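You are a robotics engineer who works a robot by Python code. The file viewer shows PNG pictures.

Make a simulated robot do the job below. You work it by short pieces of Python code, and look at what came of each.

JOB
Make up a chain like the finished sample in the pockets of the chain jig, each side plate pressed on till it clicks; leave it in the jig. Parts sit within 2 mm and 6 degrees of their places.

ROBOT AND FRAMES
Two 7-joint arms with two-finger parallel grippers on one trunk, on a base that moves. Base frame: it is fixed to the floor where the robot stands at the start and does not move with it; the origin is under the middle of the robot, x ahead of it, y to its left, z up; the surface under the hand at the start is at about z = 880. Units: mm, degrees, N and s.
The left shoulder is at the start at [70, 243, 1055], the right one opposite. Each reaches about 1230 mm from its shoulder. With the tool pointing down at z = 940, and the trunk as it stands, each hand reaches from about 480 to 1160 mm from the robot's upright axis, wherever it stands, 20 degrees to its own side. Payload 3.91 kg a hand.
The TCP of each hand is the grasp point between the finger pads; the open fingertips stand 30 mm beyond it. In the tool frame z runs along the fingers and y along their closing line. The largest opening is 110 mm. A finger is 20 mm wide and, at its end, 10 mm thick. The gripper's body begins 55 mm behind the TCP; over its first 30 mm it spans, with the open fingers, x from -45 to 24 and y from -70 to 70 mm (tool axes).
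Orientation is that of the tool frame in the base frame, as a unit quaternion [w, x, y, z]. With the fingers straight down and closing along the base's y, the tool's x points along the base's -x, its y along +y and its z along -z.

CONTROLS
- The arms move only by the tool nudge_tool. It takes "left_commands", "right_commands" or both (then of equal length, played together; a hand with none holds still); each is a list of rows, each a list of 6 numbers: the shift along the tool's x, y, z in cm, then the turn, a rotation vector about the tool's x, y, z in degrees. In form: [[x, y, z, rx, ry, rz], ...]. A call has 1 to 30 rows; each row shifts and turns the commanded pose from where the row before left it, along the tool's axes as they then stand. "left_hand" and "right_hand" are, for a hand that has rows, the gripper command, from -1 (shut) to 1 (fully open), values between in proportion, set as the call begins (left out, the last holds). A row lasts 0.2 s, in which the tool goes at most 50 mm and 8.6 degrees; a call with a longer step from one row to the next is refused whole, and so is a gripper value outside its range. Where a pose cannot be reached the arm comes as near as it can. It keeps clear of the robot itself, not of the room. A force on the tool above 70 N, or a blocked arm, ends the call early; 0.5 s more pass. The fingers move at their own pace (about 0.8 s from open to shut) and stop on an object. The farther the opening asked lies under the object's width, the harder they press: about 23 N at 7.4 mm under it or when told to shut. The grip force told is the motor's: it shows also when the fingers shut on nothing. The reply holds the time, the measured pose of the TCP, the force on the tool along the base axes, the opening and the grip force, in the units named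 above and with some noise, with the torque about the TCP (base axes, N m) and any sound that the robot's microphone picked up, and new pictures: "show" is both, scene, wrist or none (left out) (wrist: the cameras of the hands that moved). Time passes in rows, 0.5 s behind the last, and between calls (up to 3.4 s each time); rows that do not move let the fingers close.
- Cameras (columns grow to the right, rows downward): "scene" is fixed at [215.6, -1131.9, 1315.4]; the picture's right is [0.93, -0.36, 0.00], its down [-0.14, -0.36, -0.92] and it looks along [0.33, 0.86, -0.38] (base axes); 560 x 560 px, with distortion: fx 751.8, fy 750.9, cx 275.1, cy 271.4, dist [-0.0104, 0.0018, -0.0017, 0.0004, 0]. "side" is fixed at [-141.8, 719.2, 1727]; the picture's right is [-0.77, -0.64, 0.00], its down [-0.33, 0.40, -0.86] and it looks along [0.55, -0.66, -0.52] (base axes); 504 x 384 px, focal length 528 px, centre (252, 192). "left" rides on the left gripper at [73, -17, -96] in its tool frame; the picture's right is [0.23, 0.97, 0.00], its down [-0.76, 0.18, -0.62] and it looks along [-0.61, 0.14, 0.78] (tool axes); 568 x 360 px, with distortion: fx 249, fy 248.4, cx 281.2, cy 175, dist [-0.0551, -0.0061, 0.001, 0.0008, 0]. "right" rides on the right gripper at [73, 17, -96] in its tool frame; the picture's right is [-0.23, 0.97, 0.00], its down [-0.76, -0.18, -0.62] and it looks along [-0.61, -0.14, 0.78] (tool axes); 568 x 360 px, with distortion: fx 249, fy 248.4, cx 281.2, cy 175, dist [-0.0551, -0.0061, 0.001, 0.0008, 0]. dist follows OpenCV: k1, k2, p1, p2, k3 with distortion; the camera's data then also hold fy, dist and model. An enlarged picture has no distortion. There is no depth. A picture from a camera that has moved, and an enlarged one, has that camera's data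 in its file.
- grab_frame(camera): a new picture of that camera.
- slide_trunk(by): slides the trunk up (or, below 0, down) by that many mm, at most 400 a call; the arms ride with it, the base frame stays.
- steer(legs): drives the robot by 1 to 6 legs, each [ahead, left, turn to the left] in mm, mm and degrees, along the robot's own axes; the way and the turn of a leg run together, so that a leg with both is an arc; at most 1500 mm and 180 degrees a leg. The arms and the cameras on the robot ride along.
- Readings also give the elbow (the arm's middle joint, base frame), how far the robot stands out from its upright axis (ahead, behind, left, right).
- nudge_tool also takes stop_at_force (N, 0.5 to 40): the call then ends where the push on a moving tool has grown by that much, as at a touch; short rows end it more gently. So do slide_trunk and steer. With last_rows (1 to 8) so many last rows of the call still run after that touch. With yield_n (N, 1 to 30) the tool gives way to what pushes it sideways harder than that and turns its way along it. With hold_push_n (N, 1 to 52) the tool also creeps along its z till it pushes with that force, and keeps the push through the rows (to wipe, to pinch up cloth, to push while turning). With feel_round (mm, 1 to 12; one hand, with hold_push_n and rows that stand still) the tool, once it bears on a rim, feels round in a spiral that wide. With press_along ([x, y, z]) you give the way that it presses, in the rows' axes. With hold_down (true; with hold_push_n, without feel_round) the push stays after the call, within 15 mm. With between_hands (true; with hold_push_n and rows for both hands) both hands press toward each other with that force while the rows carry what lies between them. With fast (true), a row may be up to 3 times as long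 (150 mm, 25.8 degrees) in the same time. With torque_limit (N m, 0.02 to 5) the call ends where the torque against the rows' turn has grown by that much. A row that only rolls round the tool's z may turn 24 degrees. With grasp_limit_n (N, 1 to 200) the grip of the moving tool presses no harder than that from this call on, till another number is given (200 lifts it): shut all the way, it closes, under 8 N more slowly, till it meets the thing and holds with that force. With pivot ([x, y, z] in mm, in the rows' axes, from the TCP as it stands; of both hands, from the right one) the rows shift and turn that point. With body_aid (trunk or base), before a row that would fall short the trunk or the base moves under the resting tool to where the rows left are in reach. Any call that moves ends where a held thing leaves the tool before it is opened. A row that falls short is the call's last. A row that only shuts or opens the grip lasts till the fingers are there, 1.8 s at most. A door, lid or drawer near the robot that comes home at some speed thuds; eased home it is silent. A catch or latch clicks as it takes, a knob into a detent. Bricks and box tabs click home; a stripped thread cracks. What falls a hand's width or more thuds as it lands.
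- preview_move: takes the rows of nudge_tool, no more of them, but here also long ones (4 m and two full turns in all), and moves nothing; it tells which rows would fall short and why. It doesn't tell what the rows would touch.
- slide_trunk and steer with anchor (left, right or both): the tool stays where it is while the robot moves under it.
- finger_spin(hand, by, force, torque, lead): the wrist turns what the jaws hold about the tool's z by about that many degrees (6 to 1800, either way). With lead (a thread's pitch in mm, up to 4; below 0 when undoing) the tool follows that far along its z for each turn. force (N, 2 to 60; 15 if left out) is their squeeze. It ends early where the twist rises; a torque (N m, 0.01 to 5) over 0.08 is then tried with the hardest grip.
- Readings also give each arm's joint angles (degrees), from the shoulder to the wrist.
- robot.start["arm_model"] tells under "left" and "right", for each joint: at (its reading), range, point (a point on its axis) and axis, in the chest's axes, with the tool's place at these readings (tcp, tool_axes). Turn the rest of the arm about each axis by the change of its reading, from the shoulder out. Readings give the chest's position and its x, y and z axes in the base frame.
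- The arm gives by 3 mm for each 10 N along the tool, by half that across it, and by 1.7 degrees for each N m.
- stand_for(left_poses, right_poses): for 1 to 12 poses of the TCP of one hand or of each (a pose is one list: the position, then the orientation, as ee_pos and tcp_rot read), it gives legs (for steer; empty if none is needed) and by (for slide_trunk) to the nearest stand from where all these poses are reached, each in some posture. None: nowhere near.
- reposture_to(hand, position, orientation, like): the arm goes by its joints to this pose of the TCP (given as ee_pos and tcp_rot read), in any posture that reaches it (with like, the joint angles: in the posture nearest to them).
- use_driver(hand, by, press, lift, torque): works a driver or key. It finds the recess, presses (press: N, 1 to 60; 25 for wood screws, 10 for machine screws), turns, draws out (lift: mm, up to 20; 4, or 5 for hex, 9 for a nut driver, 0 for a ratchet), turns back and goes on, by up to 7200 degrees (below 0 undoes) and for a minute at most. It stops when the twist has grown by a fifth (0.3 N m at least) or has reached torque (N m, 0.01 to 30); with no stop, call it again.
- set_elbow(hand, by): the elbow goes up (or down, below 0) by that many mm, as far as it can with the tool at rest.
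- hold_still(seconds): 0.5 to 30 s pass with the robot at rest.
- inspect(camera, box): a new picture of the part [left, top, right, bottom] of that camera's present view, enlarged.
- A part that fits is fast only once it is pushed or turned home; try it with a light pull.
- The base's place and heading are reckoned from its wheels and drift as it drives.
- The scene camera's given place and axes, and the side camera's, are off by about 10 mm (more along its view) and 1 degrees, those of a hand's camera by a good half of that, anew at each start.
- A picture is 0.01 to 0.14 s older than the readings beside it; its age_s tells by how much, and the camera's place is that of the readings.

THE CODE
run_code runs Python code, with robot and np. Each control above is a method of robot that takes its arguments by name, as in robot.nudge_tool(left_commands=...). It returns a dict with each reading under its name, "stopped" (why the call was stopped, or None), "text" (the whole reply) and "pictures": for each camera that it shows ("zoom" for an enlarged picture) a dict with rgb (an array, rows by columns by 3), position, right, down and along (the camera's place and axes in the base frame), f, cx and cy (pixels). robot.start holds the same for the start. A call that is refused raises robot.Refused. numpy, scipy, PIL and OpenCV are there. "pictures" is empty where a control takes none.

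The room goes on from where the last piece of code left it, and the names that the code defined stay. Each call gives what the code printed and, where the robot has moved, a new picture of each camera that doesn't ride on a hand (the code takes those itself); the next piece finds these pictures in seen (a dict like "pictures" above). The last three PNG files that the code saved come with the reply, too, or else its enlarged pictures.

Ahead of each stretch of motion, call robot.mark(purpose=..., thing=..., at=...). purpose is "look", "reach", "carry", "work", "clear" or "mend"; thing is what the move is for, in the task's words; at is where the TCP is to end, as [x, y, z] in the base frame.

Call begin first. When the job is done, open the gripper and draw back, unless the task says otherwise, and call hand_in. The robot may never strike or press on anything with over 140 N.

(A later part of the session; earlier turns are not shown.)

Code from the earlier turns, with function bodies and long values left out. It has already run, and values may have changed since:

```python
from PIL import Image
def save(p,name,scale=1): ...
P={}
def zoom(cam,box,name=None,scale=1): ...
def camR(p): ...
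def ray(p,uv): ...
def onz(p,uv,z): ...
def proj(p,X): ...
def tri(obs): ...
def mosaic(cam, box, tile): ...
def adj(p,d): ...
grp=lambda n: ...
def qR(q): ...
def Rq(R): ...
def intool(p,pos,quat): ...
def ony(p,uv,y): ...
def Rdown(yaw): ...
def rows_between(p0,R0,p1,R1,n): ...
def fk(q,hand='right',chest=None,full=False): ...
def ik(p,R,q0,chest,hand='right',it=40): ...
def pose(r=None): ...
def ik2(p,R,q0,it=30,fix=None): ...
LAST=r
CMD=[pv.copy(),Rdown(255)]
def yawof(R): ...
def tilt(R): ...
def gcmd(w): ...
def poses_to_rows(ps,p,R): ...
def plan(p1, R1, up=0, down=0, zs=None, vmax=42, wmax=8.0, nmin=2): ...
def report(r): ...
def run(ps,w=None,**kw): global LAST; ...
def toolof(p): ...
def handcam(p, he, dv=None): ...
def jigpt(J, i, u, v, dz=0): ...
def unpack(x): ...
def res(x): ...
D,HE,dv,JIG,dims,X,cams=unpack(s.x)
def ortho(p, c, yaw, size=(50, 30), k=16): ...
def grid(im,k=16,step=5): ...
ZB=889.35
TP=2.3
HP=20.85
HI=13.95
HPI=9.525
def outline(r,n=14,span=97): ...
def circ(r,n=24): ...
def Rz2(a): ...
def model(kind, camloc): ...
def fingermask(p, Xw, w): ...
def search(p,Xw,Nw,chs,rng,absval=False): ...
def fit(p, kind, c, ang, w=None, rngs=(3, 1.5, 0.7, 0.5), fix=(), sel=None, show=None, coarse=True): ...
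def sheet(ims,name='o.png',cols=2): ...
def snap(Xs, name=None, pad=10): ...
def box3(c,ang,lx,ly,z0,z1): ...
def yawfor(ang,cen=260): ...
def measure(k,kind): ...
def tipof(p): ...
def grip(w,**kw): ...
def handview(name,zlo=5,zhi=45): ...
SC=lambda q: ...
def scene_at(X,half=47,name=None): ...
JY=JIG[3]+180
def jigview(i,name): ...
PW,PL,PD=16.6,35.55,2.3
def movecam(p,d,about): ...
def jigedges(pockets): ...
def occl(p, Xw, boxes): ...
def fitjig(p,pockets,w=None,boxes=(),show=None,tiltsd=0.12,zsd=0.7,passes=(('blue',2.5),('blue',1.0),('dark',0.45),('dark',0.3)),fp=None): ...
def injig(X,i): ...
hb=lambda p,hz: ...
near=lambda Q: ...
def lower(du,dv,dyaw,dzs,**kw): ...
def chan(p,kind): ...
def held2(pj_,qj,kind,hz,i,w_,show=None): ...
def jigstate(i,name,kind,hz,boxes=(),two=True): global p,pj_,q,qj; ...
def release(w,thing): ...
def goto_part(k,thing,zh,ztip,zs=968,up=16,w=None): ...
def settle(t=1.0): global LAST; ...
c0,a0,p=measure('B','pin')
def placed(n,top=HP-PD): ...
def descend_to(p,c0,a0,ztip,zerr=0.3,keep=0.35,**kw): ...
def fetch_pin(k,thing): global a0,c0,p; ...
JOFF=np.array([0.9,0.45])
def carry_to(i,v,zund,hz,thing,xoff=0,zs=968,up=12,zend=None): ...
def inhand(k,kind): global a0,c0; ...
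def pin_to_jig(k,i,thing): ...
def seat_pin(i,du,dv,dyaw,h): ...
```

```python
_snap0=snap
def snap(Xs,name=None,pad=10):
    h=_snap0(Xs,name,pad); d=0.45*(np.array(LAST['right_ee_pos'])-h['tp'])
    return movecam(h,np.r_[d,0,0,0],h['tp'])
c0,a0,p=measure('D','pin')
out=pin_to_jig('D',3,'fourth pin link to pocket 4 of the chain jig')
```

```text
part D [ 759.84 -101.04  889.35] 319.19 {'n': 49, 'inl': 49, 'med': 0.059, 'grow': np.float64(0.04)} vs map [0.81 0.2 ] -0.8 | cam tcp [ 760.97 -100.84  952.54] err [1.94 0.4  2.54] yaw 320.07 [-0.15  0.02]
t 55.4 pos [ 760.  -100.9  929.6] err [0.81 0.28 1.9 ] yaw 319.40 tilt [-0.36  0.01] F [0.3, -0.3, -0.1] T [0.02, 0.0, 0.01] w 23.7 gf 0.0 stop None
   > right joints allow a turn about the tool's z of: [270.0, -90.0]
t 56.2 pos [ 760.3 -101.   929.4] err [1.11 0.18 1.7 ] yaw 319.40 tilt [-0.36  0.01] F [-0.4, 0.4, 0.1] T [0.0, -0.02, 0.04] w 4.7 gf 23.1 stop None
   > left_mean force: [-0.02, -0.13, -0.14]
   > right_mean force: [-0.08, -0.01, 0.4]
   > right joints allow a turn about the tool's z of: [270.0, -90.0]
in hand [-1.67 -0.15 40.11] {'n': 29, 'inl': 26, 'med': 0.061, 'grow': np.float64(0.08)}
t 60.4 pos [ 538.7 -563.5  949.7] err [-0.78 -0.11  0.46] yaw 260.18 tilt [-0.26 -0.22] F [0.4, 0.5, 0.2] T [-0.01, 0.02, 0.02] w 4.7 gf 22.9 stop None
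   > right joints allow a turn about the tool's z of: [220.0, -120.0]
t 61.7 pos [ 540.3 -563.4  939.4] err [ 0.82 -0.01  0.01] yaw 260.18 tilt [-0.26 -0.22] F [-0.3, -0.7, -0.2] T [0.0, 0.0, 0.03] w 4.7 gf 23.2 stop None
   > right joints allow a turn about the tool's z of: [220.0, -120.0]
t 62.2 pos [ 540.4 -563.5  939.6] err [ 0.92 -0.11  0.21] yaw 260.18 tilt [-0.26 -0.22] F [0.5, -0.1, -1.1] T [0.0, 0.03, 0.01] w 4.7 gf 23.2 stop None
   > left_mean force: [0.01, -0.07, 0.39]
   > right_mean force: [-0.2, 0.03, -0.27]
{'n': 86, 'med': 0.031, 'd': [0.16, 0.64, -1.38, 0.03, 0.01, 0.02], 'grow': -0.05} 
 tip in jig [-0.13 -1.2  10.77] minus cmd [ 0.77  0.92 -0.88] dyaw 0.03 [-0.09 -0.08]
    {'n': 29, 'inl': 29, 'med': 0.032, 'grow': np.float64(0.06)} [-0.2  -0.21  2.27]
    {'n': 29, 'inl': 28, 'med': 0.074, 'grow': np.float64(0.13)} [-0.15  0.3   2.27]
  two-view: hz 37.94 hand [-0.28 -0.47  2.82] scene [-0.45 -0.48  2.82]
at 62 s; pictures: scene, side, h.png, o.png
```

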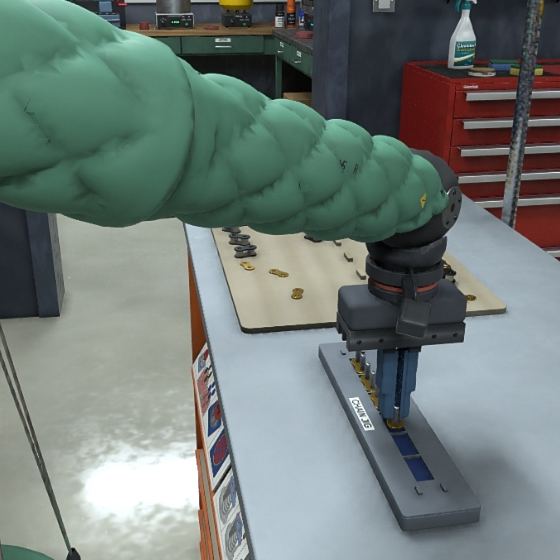

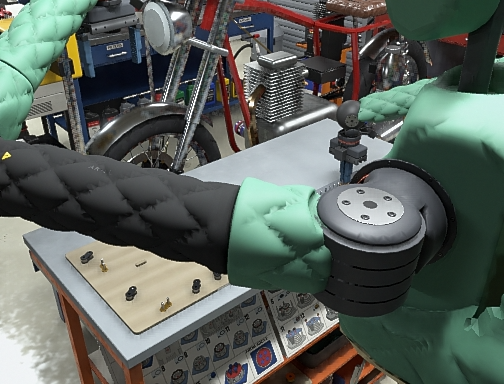

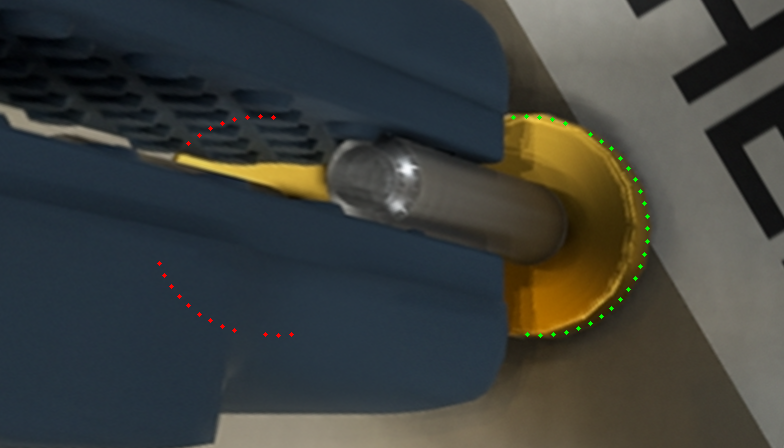

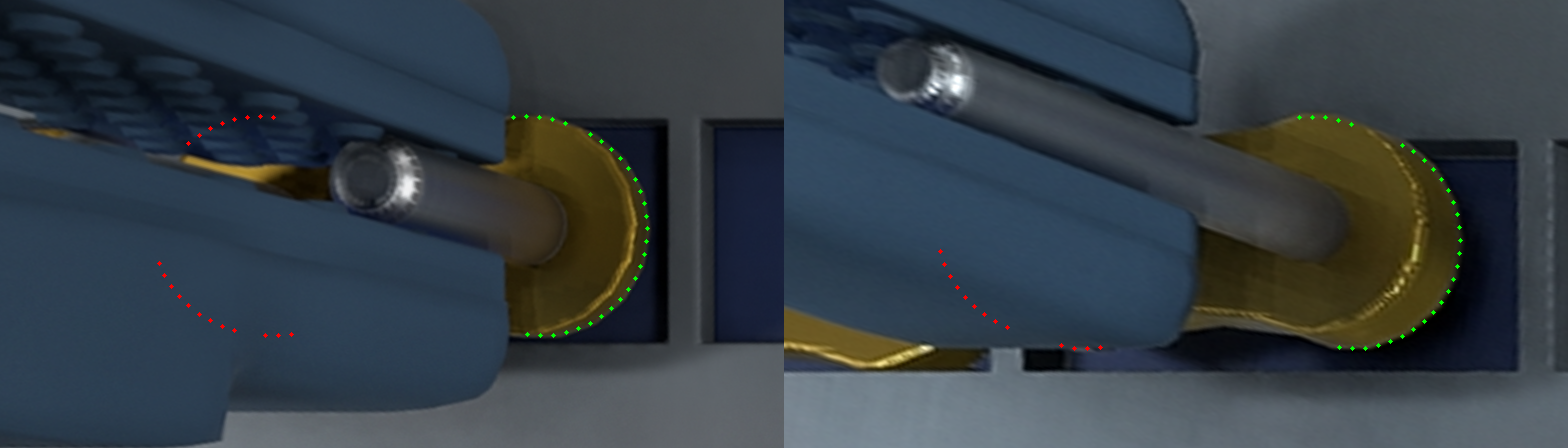

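```python
seat_pin(3,0.35,0.15,0,2.6)
```

```text
t 63.7 pos [ 539.5 -561.9  936. ] err [-0.35  1.4   2.21] yaw 260.18 tilt [-0.26 -0.22] F [0.2, -1.3, 1.0] T [-0.01, -0.01, -0.02] w 4.7 gf 22.9 stop None
   > left_mean force: [-0.42, -0.13, 0.25]
   > right_mean force: [-0.13, -0.83, 1.18]
   > right joints allow a turn about the tool's z of: [220.0, -120.0]
{'n': 86, 'med': 0.033, 'd': [0.62, 0.34, -2.0, 0.03, 0.01, 0.04], 'grow': -0.06} 
 tip in jig [ 0.02 -0.59  6.41] minus cmd [0.57 1.39 0.36] dyaw 0.03 [-0.26  0.02]
at 64 s; pictures: scene, side, s.png
```

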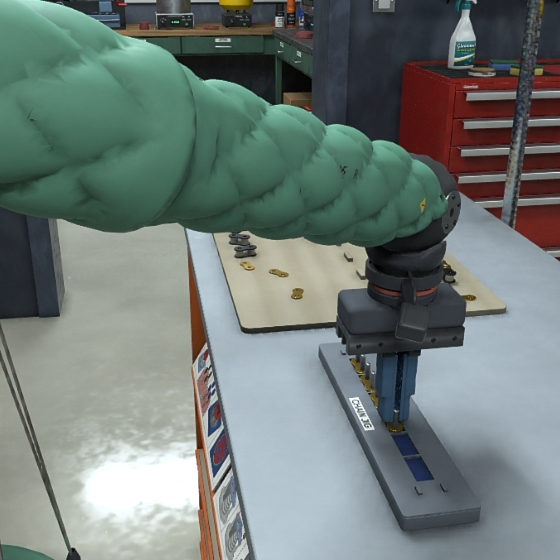

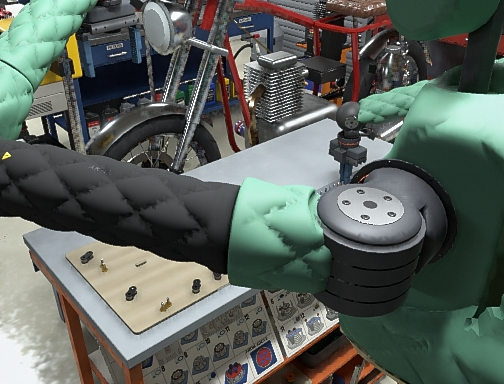

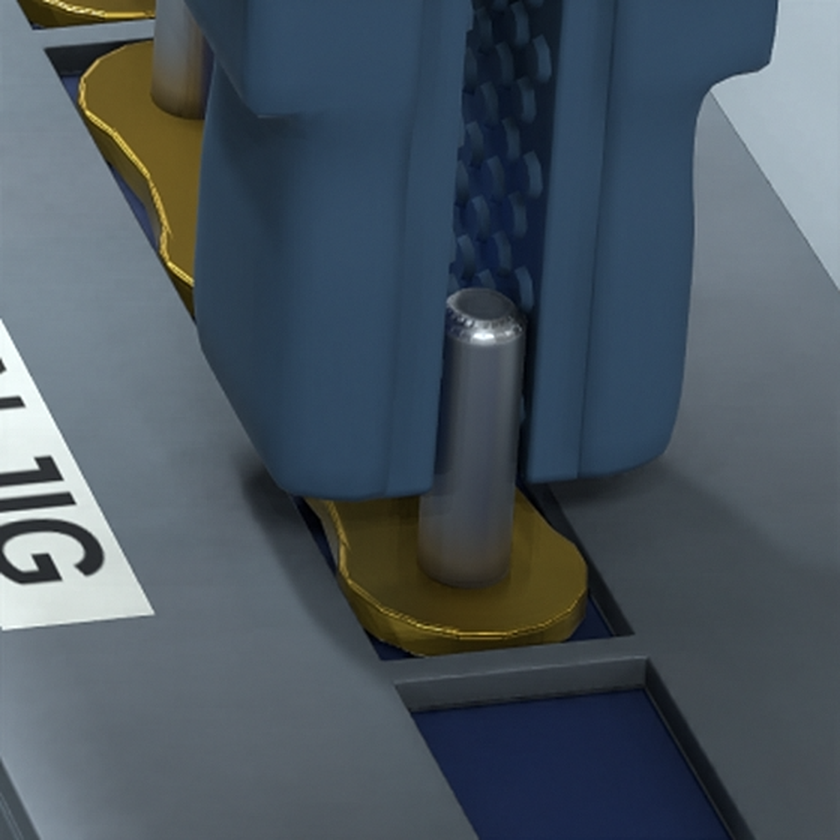

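```python
release(24,'fourth pin link')
fetch_pin('E','fifth pin link')
print(LAST['right_joint angles'],LAST['right_elbow'])
q=scene_at(jigpt(JIG,2,0,0,5),40,'s.png')
```

```text
t 64.5 pos [ 539.8 -563.3  935.2] err [-0.05  0.    1.41] yaw 260.02 tilt [0.03 0.32] F [-0.1, -0.5, -0.1] T [0.0, -0.02, -0.01] w 23.5 gf 0.0 stop None
   > left_mean force: [0.13, -0.04, 0.25]
   > right_mean force: [-0.09, -0.22, 0.81]
   > right joints allow a turn about the tool's z of: [220.0, -120.0]
t 70.3 pos [798.5 158.9 948.4] err [ 1.28 -0.64 -1.6 ] yaw 337.40 tilt [-0.07  0.25] F [0.0, 0.6, 0.1] T [0.01, -0.02, 0.03] w 23.5 gf 0.1 stop None
   > right joints allow a turn about the tool's z of: [280.0, -80.0]
t 70.8 pos [798.3 159.3 948.3] err [ 1.08 -0.24 -1.7 ] yaw 337.40 tilt [-0.09  0.13] F [0.0, 0.3, 0.3] T [-0.03, 0.02, -0.01] w 23.5 gf 0.1 stop None
   > left_mean force: [0.27, -0.14, 0.25]
   > right_mean force: [0.02, -0.37, -0.26]
part E [796.59 159.73 889.35] 337.12 {'n': 49, 'inl': 49, 'med': 0.045, 'grow': np.float64(0.03)} vs map [-0.63  0.19] -0.4 | cam tcp [798.39 158.9  949.45] err [ 1.17 -0.64 -0.55] yaw 337.37 [-0.15  0.19]
[64.6, 8.8, -74.9, 80.8, 62.9, -95.5, -90.1] [563.1, -289.9, 1114.7]
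at 71 s; pictures: scene, side, o.png, s.png
```

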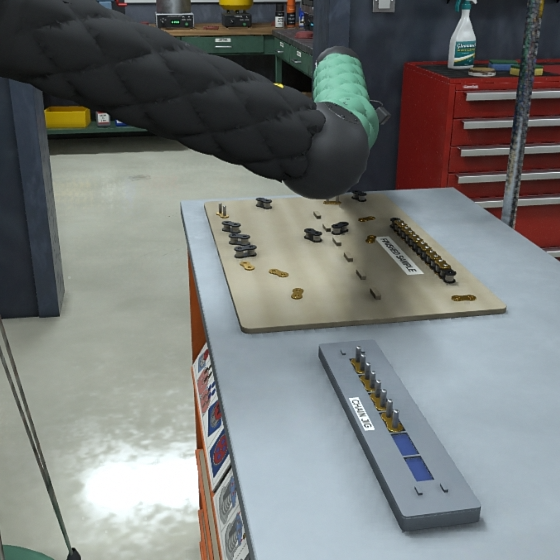

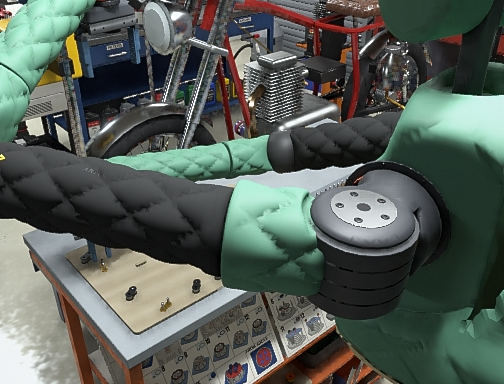

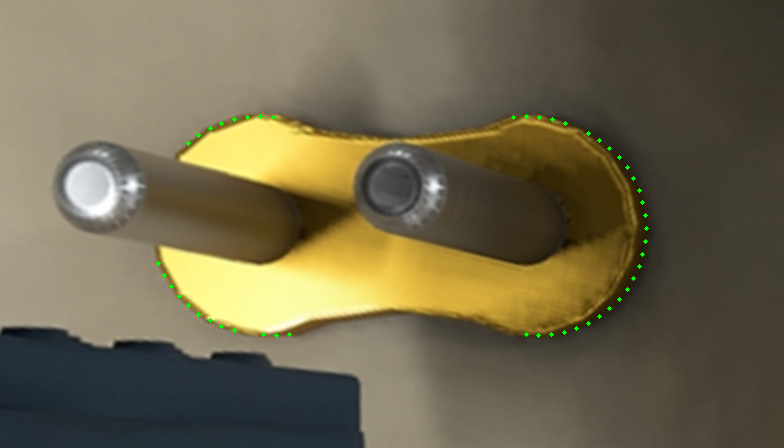

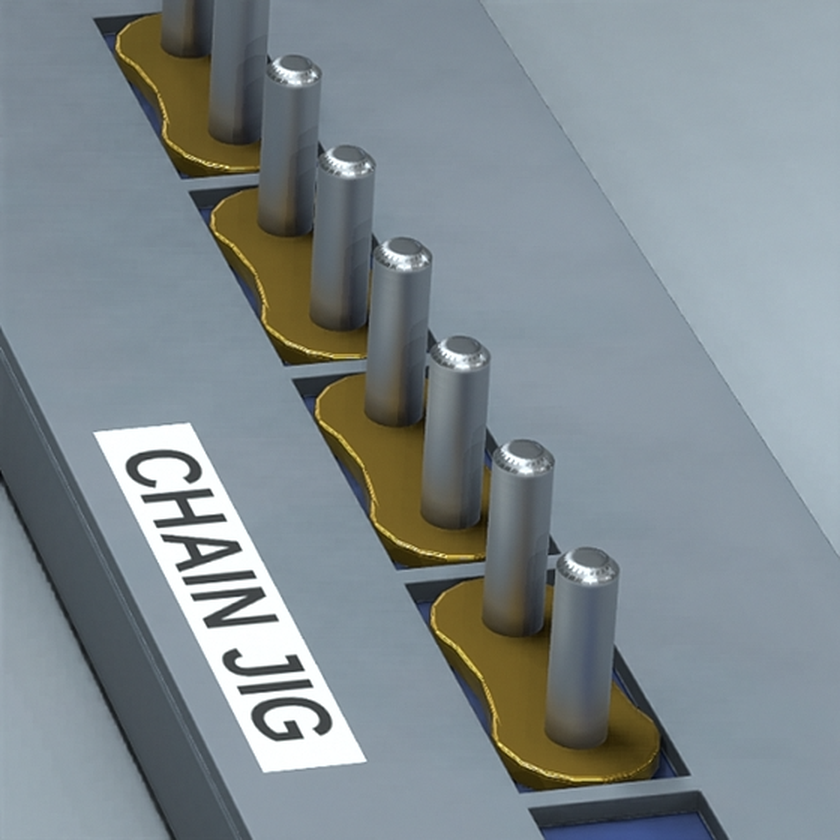

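```python
out=pin_to_jig('E',4,'fifth pin link to pocket 5 of the chain jig')
print(LAST['right_joint angles'],LAST['right_elbow'])
```

```text
t 71.8 pos [796.  159.5 926.8] err [-0.21 -0.42 -0.9 ] yaw 337.40 tilt [-0.2   0.16] F [-0.3, -0.4, 0.3] T [0.01, -0.02, 0.01] w 23.5 gf 0.0 stop None
   > right joints allow a turn about the tool's z of: [290.0, -80.0]
t 72.6 pos [796.8 160.3 927.5] err [ 0.59  0.38 -0.2 ] yaw 337.40 tilt [-0.2   0.16] F [-0.4, -1.3, 0.4] T [0.02, -0.02, 0.01] w 4.7 gf 23.3 stop None
   > left_mean force: [0.0, 0.21, -0.13]
   > right_mean force: [-0.06, -0.21, 0.3]
   > right joints allow a turn about the tool's z of: [290.0, -80.0]
in hand [-0.97 -0.1  38.67] {'n': 29, 'inl': 29, 'med': 0.058, 'grow': np.float64(0.07)}
t 78.5 pos [ 535.2 -599.8  949.3] err [2.18 0.42 0.06] yaw 260.43 tilt [ 0.07 -0.09] F [-0.1, -0.8, -0.3] T [0.02, 0.02, -0.03] w 4.7 gf 23.6 stop None
   > right joints allow a turn about the tool's z of: [220.0, -120.0]
t 79.9 pos [ 534.5 -601.8  939.5] err [ 1.48 -1.58  0.11] yaw 260.43 tilt [ 0.07 -0.09] F [-0.3, -0.2, -0.2] T [-0.02, 0.0, 0.02] w 4.7 gf 23.0 stop None
   > right joints allow a turn about the tool's z of: [220.0, -120.0]
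t 80.4 pos [ 534.4 -601.8  939.6] err [ 1.38 -1.58  0.21] yaw 260.43 tilt [ 0.07 -0.09] F [-0.9, 0.5, -0.7] T [0.03, 0.02, -0.03] w 4.7 gf 22.6 stop None
   > left_mean force: [0.03, -0.19, -0.22]
   > right_mean force: [0.1, 0.12, 0.14]
{'n': 63, 'med': 0.015, 'd': [0.24, 0.87, -0.13, -0.01, 0.0, -0.03], 'grow': 0.01} 
 tip in jig [ 1.2  -1.36 11.44] minus cmd [ 2.1   0.06 -0.21] dyaw 0.26 [0.14 0.09]
    {'n': 29, 'inl': 29, 'med': 0.027, 'grow': np.float64(0.07)} [ 1.28 -0.36  2.94]
    {'n': 29, 'inl': 27, 'med': 0.067, 'grow': np.float64(0.11)} [1.35 0.1  2.94]
  two-view: hz 37.95 hand [ 1.19 -0.62  3.49] scene [ 1.05 -0.62  3.49]
[35.1, 90.6, -59.1, 116.6, 78.7, -68.0, -52.0] [98.7, -785.9, 1327.2]
at 80 s; pictures: scene, side, h.png, o.png
```

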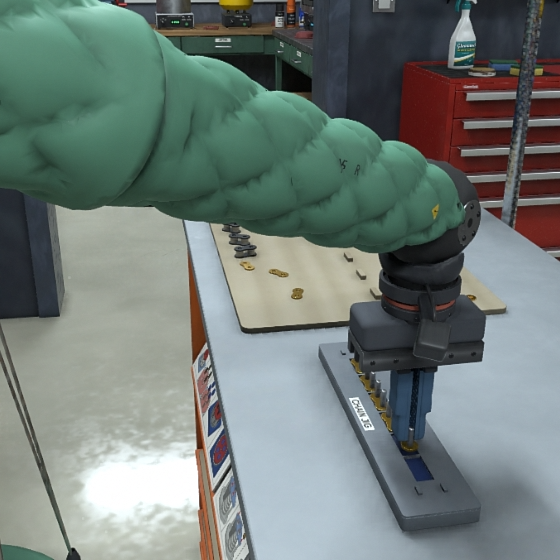

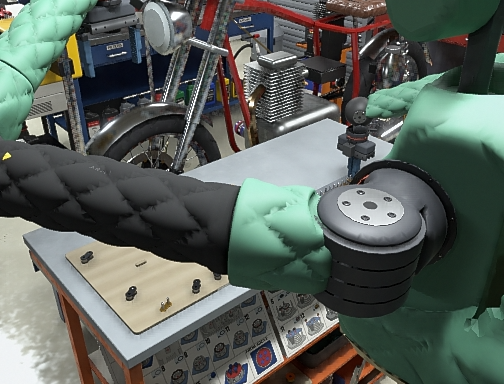

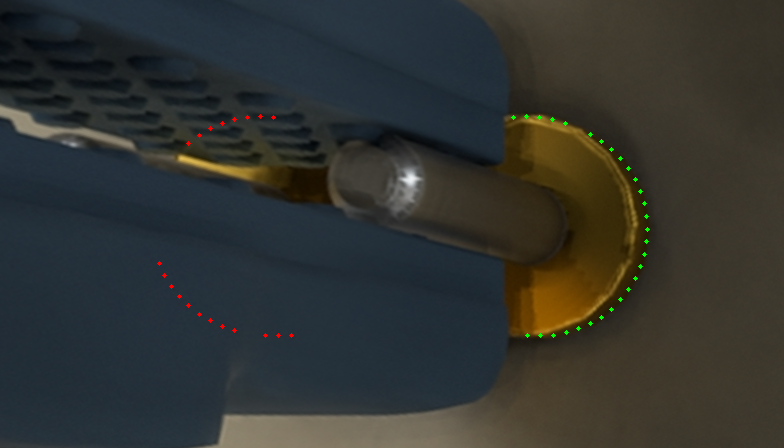

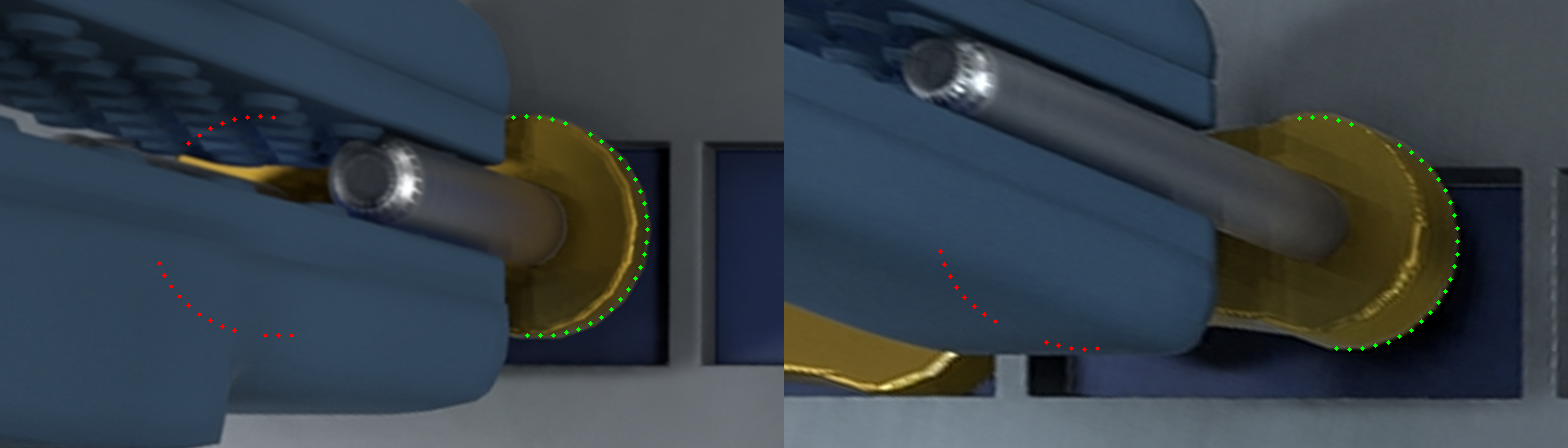

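```python
seat_pin(4,-0.6,-0.05,-0.05,3.3)
```

```text
t 81.9 pos [ 533.8 -600.6  933.9] err [ 1.38 -0.43  0.81] yaw 259.86 tilt [0.09 0.07] F [-0.8, 0.3, 3.0] T [0.05, 0.0, 0.0] w 4.7 gf 22.8 stop None
   > left_mean force: [-0.17, -0.23, 0.49]
   > right_mean force: [-1.16, 0.44, 2.3]
   > right joints allow a turn about the tool's z of: [220.0, -120.0]
{'n': 34, 'med': 0.017, 'd': [-0.12, 0.02, -0.1, 0.0, 0.0, -0.04], 'grow': 0.03} 
 tip in jig [ 0.13 -1.78  6.56] minus cmd [ 1.63 -0.31  1.21] dyaw -0.14 [0.08 0.3 ]
at 82 s; pictures: scene, side, s.png
```

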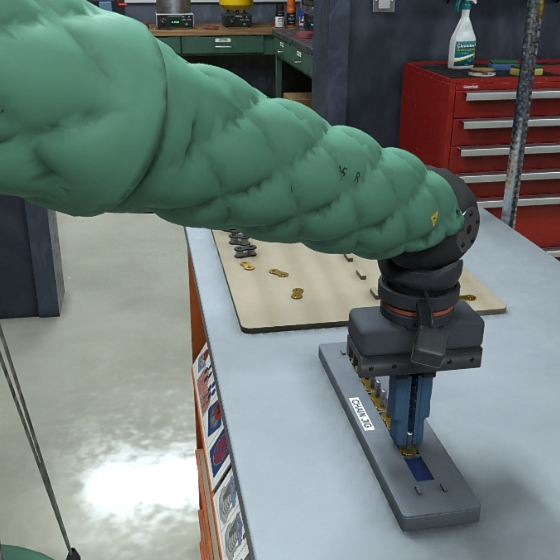

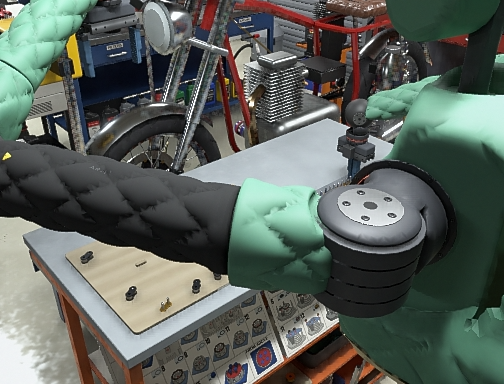

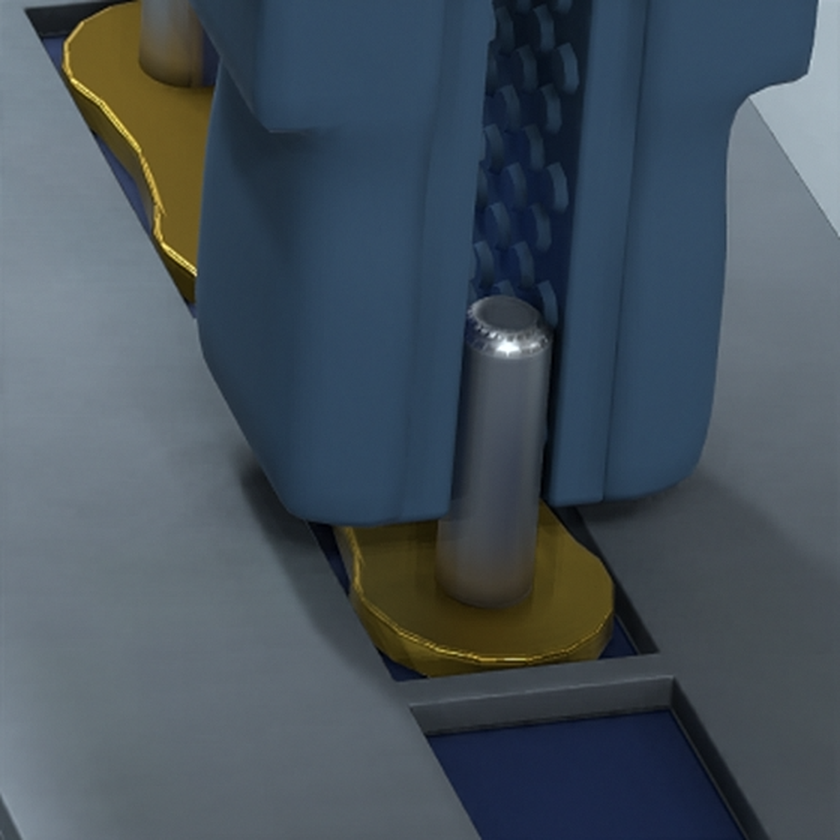

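```python
release(24,'fifth pin link')
fetch_pin('F','sixth pin link')
print(LAST['right_joint angles'],LAST['right_elbow'])
q=scene_at(jigpt(JIG,3,0,-10,5),47,'s.png')
```

```text
t 82.7 pos [ 534.3 -600.5  932. ] err [ 1.88 -0.33 -1.09] yaw 259.86 tilt [0.01 0.16] F [-0.2, 0.4, -0.3] T [0.0, -0.03, 0.0] w 23.7 gf 0.0 stop None
   > left_mean force: [0.12, 0.05, 0.22]
   > right_mean force: [-0.04, 0.14, 0.65]
   > right joints allow a turn about the tool's z of: [220.0, -120.0]
t 88.1 pos [573.9 155.6 949.8] err [-1.   -0.44 -0.2 ] yaw 278.60 tilt [-0.07 -0.09] F [-0.1, 0.2, 0.6] T [0.02, -0.03, 0.04] w 23.7 gf 0.1 stop None
   > right joints allow a turn about the tool's z of: [190.0, -170.0]
t 88.6 pos [573.9 156.  949.7] err [-1.   -0.04 -0.3 ] yaw 278.60 tilt [-0.07 -0.09] F [-1.1, 0.3, -0.1] T [-0.01, 0.01, 0.02] w 23.7 gf 0.0 stop None
   > left_mean force: [0.09, -0.02, 0.0]
   > right_mean force: [-0.19, 0.22, -0.03]
part F [573.51 155.86 889.35] 277.98 {'n': 44, 'inl': 44, 'med': 0.04, 'grow': np.float64(-0.02)} vs map [-1.4  -0.18] -0.6 | cam tcp [574.99 155.04 949.74] err [ 0.08 -1.   -0.26] yaw 278.53 [-0.03  0.06]
[61.8, 14.6, -82.8, 109.7, 63.5, -98.4, -7.2] [543.1, -342.0, 1089.1]
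at 89 s; pictures: scene, side, o.png, s.png
```

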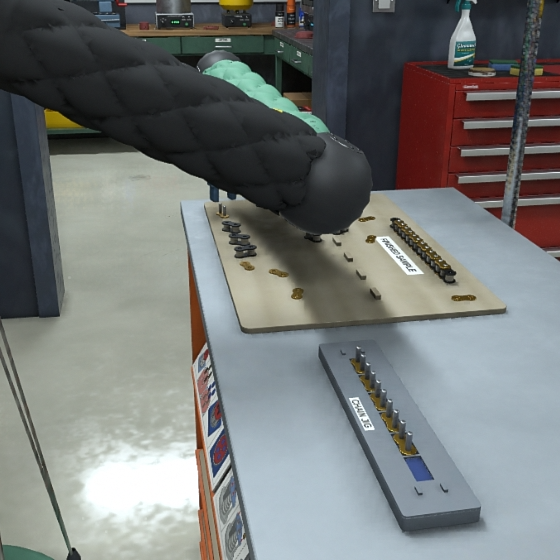

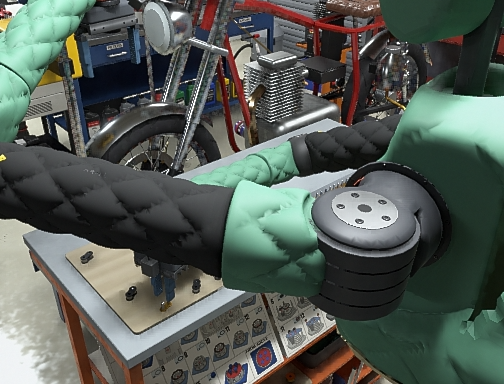

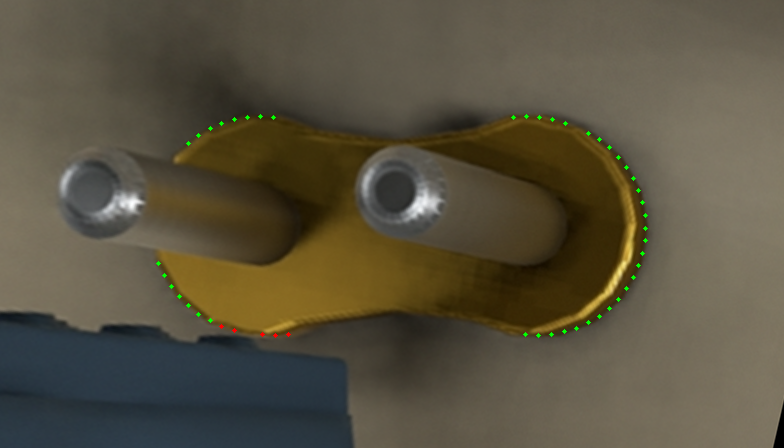

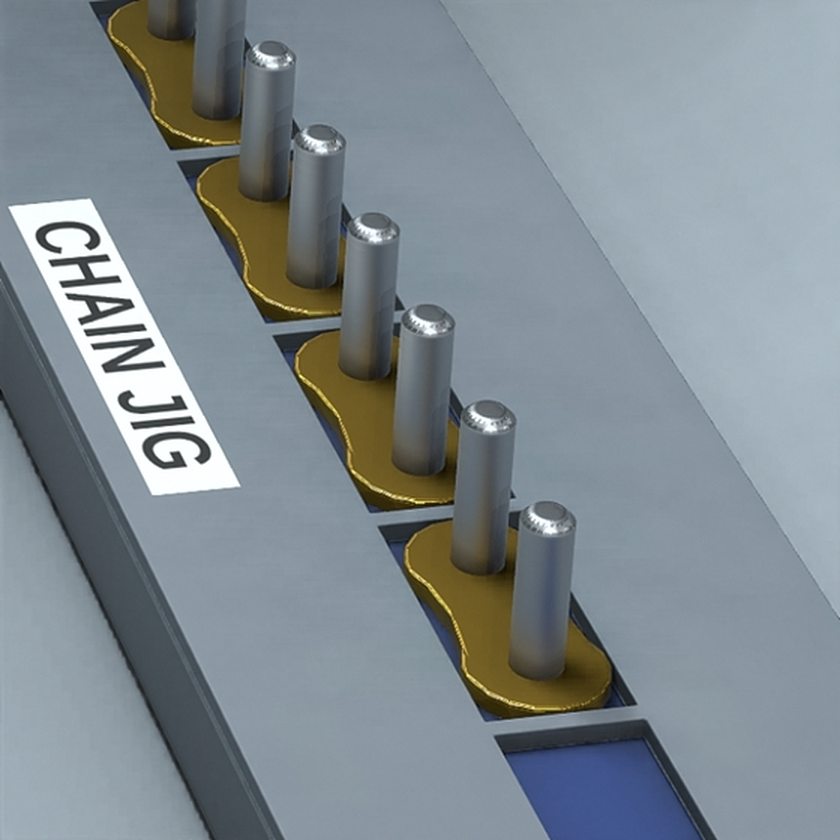

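```python
def occl(p,Xw,boxes):
    hit=np.zeros(len(Xw),bool); c_=p['position']
    for c0,ang,lx,ly,z0,z1 in boxes:
        R=Rz2(ang)
        for zz in np.r_[np.arange(z0,z1,0.5),z1]:
            t=(zz-Xw[:,2])/(c_[2]-Xw[:,2]); Y=(Xw+t[:,None]*(c_-Xw)-np.r_[c0[:2],0])@R
            dx=np.maximum(np.abs(Y[:,0])-(lx-ly),0)
            hit|=(t>0.001)&(np.hypot(dx,Y[:,1])<ly)
    return hit
XOFF=[0.0]; HR=[8.5]
hb=lambda p,hz:(p['tp']+p['tR']@[XOFF[0],0,hz],yawof(p['tR']),HPI+HR[0],HR[0],p['tp'][2]-hz,p['tp'][2]-hz+3)
descend_to(p,c0,a0,898); grip(0)
assert 3.5<LAST['right_gripper_width']<6.5
rel,im=inhand('F','pin'); XOFF[0]=rel[0]
carry_to(5,0,JIG[2]+13,38.5,'sixth pin link to pocket 6 of the chain jig',xoff=float(rel[0]),zs=972)
lower(0,0,0,[3,5.8,8,9.3,9.8,9.85]); settle(0.5)
print(LAST['right_joint angles'],LAST['right_elbow'])
p=jigview(5,'jF'); sh=[]
pj_,info=fitjig(p,[4,5],4.7,[hb(p,38.5)]+placed(5),sh); print(info); sheet(sh,'j.png')
out=jigstate(5,'jF','pin',38.5,placed(5))
```

```text
t 89.9 pos [573.1 155.5 926.7] err [-0.39 -0.7  -1.  ] yaw 277.87 tilt [-0.16 -0.01] F [0.6, 0.2, 0.4] T [-0.02, 0.04, 0.0] w 23.7 gf 0.0 stop None
   > right joints allow a turn about the tool's z of: [190.0, -170.0]
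t 90.4 pos [574.1 155.8 927.2] err [ 0.61 -0.4  -0.5 ] yaw 277.87 tilt [-0.08 -0.09] F [-0.5, 0.1, -0.2] T [0.0, -0.03, 0.0] w 4.6 gf 23.1 stop None
   > left_mean force: [-0.26, 0.11, 0.02]
   > right_mean force: [0.28, 0.07, 0.02]
   > right joints allow a turn about the tool's z of: [190.0, -170.0]
in hand [-1.12  0.03 38.53] {'n': 28, 'inl': 27, 'med': 0.047, 'grow': np.float64(0.01)}
t 96.4 pos [ 528.4 -639.   946.9] err [ 1.98 -1.1  -2.34] yaw 260.18 tilt [-0.01 -0.16] F [1.1, 0.5, 0.3] T [-0.03, -0.02, -0.01] w 4.8 gf 23.0 stop None
   > right joints allow a turn about the tool's z of: [220.0, -110.0]
t 97.7 pos [ 528.2 -637.3  939. ] err [ 1.78  0.6  -0.39] yaw 260.18 tilt [-0.01 -0.16] F [0.1, 0.2, -0.3] T [-0.03, -0.02, 0.0] w 4.8 gf 23.0 stop None
   > right joints allow a turn about the tool's z of: [220.0, -110.0]
t 98.2 pos [ 528.1 -637.3  939.1] err [ 1.68  0.6  -0.29] yaw 260.18 tilt [-0.01 -0.16] F [-0.6, 0.0, 1.3] T [0.01, -0.03, -0.01] w 4.8 gf 22.8 stop None
   > left_mean force: [0.09, 0.09, 0.0]
   > right_mean force: [-0.25, 0.14, -0.18]
[47.4, 92.5, -72.3, 114.2, 80.3, -66.4, -56.1] [85.9, -784.5, 1337.4]
{'n': 20, 'med': 0.012, 'd': [-0.11, 0.31, -0.08, 0.0, 0.0, -0.03], 'grow': 0.03}
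{'n': 20, 'med': 0.01, 'd': [-0.1, 0.3, -0.08, 0.0, 0.0, -0.09], 'grow': 0.03} 
 tip in jig [ 0.   -0.76 11.18] minus cmd [ 0.9   0.82 -0.47] dyaw 0.07 [ 0.18 -0.07]
    {'n': 28, 'inl': 28, 'med': 0.032, 'grow': np.float64(0.05)} [-0.03  0.4   2.68]
    {'n': 29, 'inl': 26, 'med': 0.09, 'grow': np.float64(0.09)} [-0.3  -0.05  2.68]
  two-view: hz 39.11 hand [0.06 0.69 2.07] scene [0.03 0.7  2.07]
at 98 s; pictures: scene, side, j.png, o.png
```

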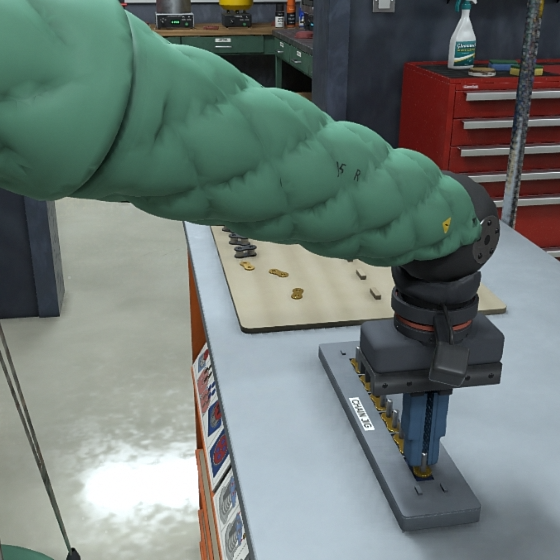

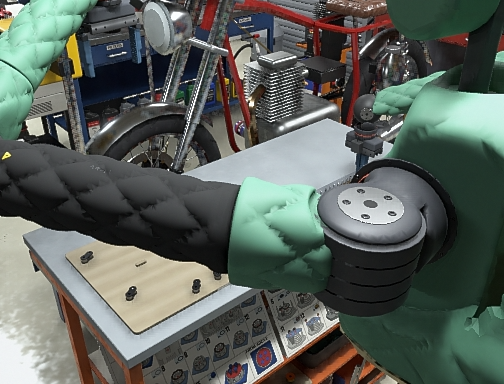

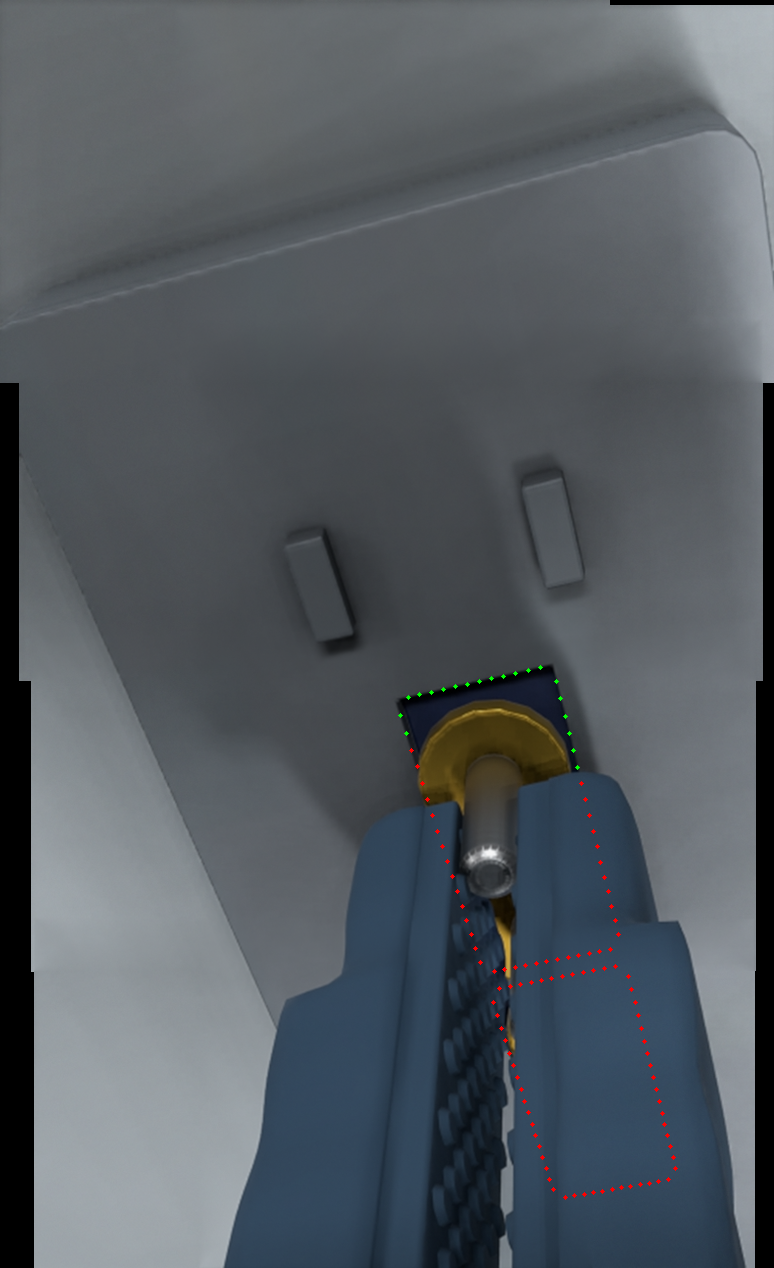

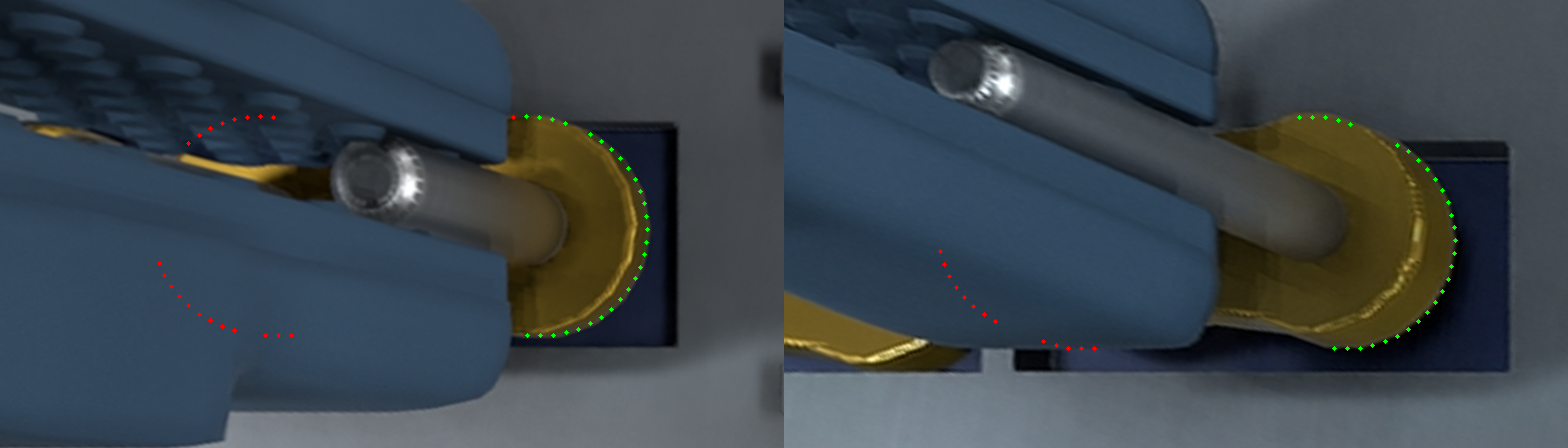

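```python
seat_pin(5,0.15,-0.65,0,2.3)
```

```text
t 99.8 pos [ 526.8 -638.7  934.8] err [ 0.35 -0.13  0.71] yaw 260.18 tilt [0.09 0.07] F [-1.0, 1.1, 1.9] T [0.13, 0.02, 0.0] w 4.8 gf 23.5 stop None
   > left_mean force: [-0.15, -0.24, 0.12]
   > right_mean force: [-0.07, 1.17, 2.16]
   > right joints allow a turn about the tool's z of: [220.0, -110.0]
{'n': 8, 'med': 0.007, 'd': [0.71, 0.8, -0.07, 0.0, 0.0, -0.1], 'grow': 0.03} 
 tip in jig [ 0.24 -1.62  6.99] minus cmd [0.99 0.6  0.64] dyaw 0.03 [0.07 0.13]
at 100 s; pictures: scene, side, s.png
```

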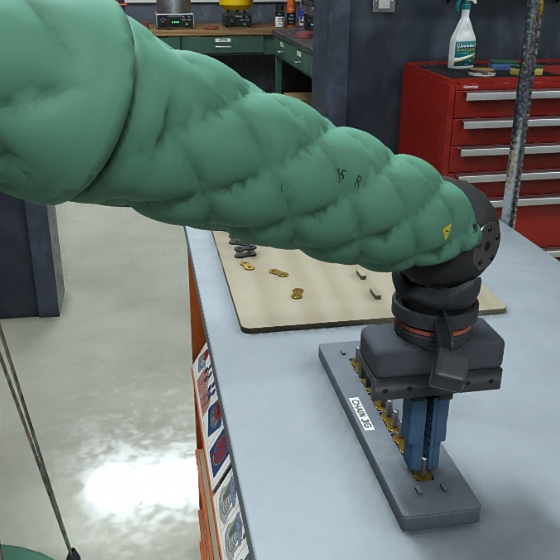

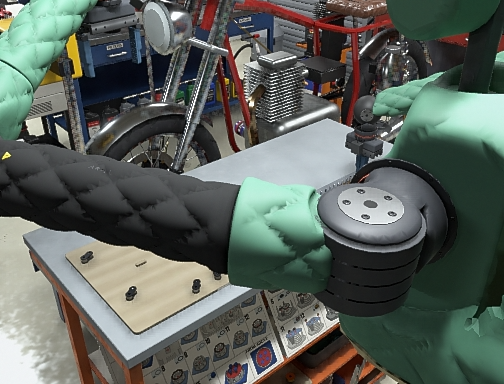

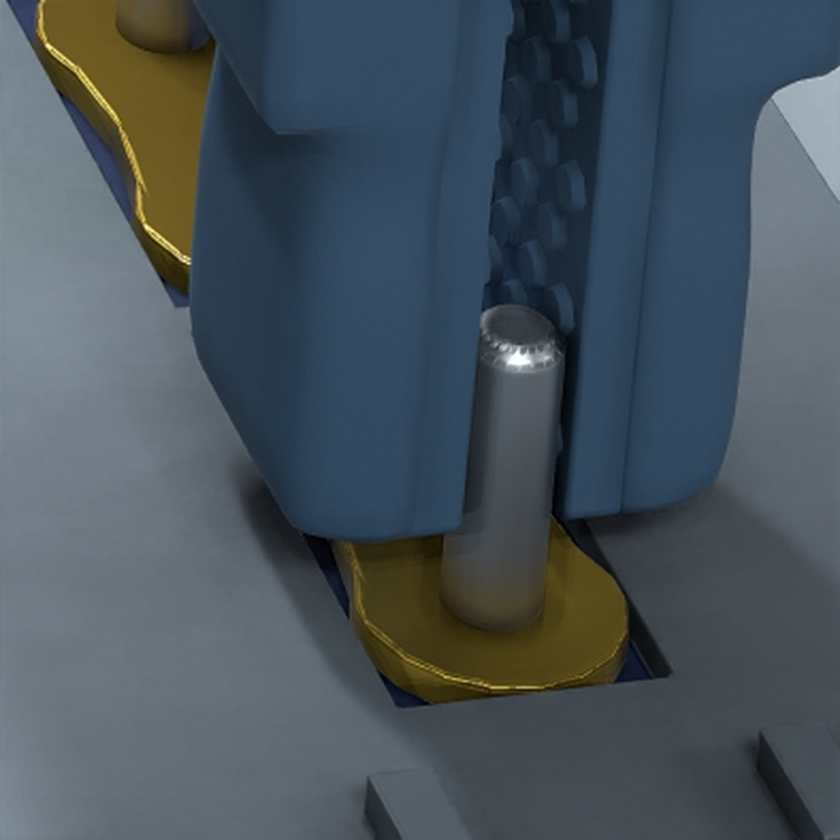

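```python
def fetch(k,kind,thing,zh,ztip,zs=972,up=18):
    global c0,a0,p
    goto_part(k,thing,zh,ztip,zs=zs,up=up); settle(0.5)
    c0,a0,p=measure(k,kind)
release(30,'sixth pin link')
fetch('I1','inner','first inner link',944,ZB+4.5)
print(LAST['right_joint angles'],LAST['right_elbow'])
m=mosaic('scene',[325,330,465,500],(94,94)); m.pop('tiles'); P['SP']=m; save(m,'s.png')
```

```text
t 100.6 pos [ 527.3 -639.6  933.2] err [ 0.85 -1.03 -0.89] yaw 260.18 tilt [-0.06  0.25] F [-0.4, -0.2, 0.2] T [-0.03, 0.01, 0.0] w 29.9 gf 0.1 stop None
   > left_mean force: [-0.11, 0.11, -0.02]
   > right_mean force: [-0.33, 0.75, 0.86]
   > right joints allow a turn about the tool's z of: [220.0, -110.0]
t 105.3 pos [549.4 -53.3 942.4] err [-1.78  0.71 -1.6 ] yaw 181.95 tilt [-0.12  0.34] F [0.5, 0.7, 0.2] T [-0.02, 0.02, 0.04] w 29.9 gf 0.0 stop None
   > right joints allow a turn about the tool's z of: [100.0, -260.0]
t 105.8 pos [549.5 -53.3 942.5] err [-1.68  0.71 -1.5 ] yaw 181.95 tilt [-0.12  0.34] F [0.3, 0.1, -0.3] T [0.0, -0.01, -0.02] w 29.9 gf 0.1 stop None
   > left_mean force: [0.24, 0.23, -0.33]
   > right_mean force: [-0.33, 0.05, 0.24]
part I1 [549.19 -53.74 889.35] 182.6 {'n': 89, 'inl': 75, 'med': 0.105, 'grow': np.float64(-0.13)} vs map [-1.99  0.27] 1.0 | cam tcp [549.72 -53.57 943.58] err [-1.47  0.44 -0.42] yaw 181.86 [0.02 0.28]
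[54.0, 37.3, -75.8, 125.5, 61.5, -98.5, 80.5] [439.8, -545.8, 1080.9]
at 106 s; pictures: scene, side, o.png, s.png
```

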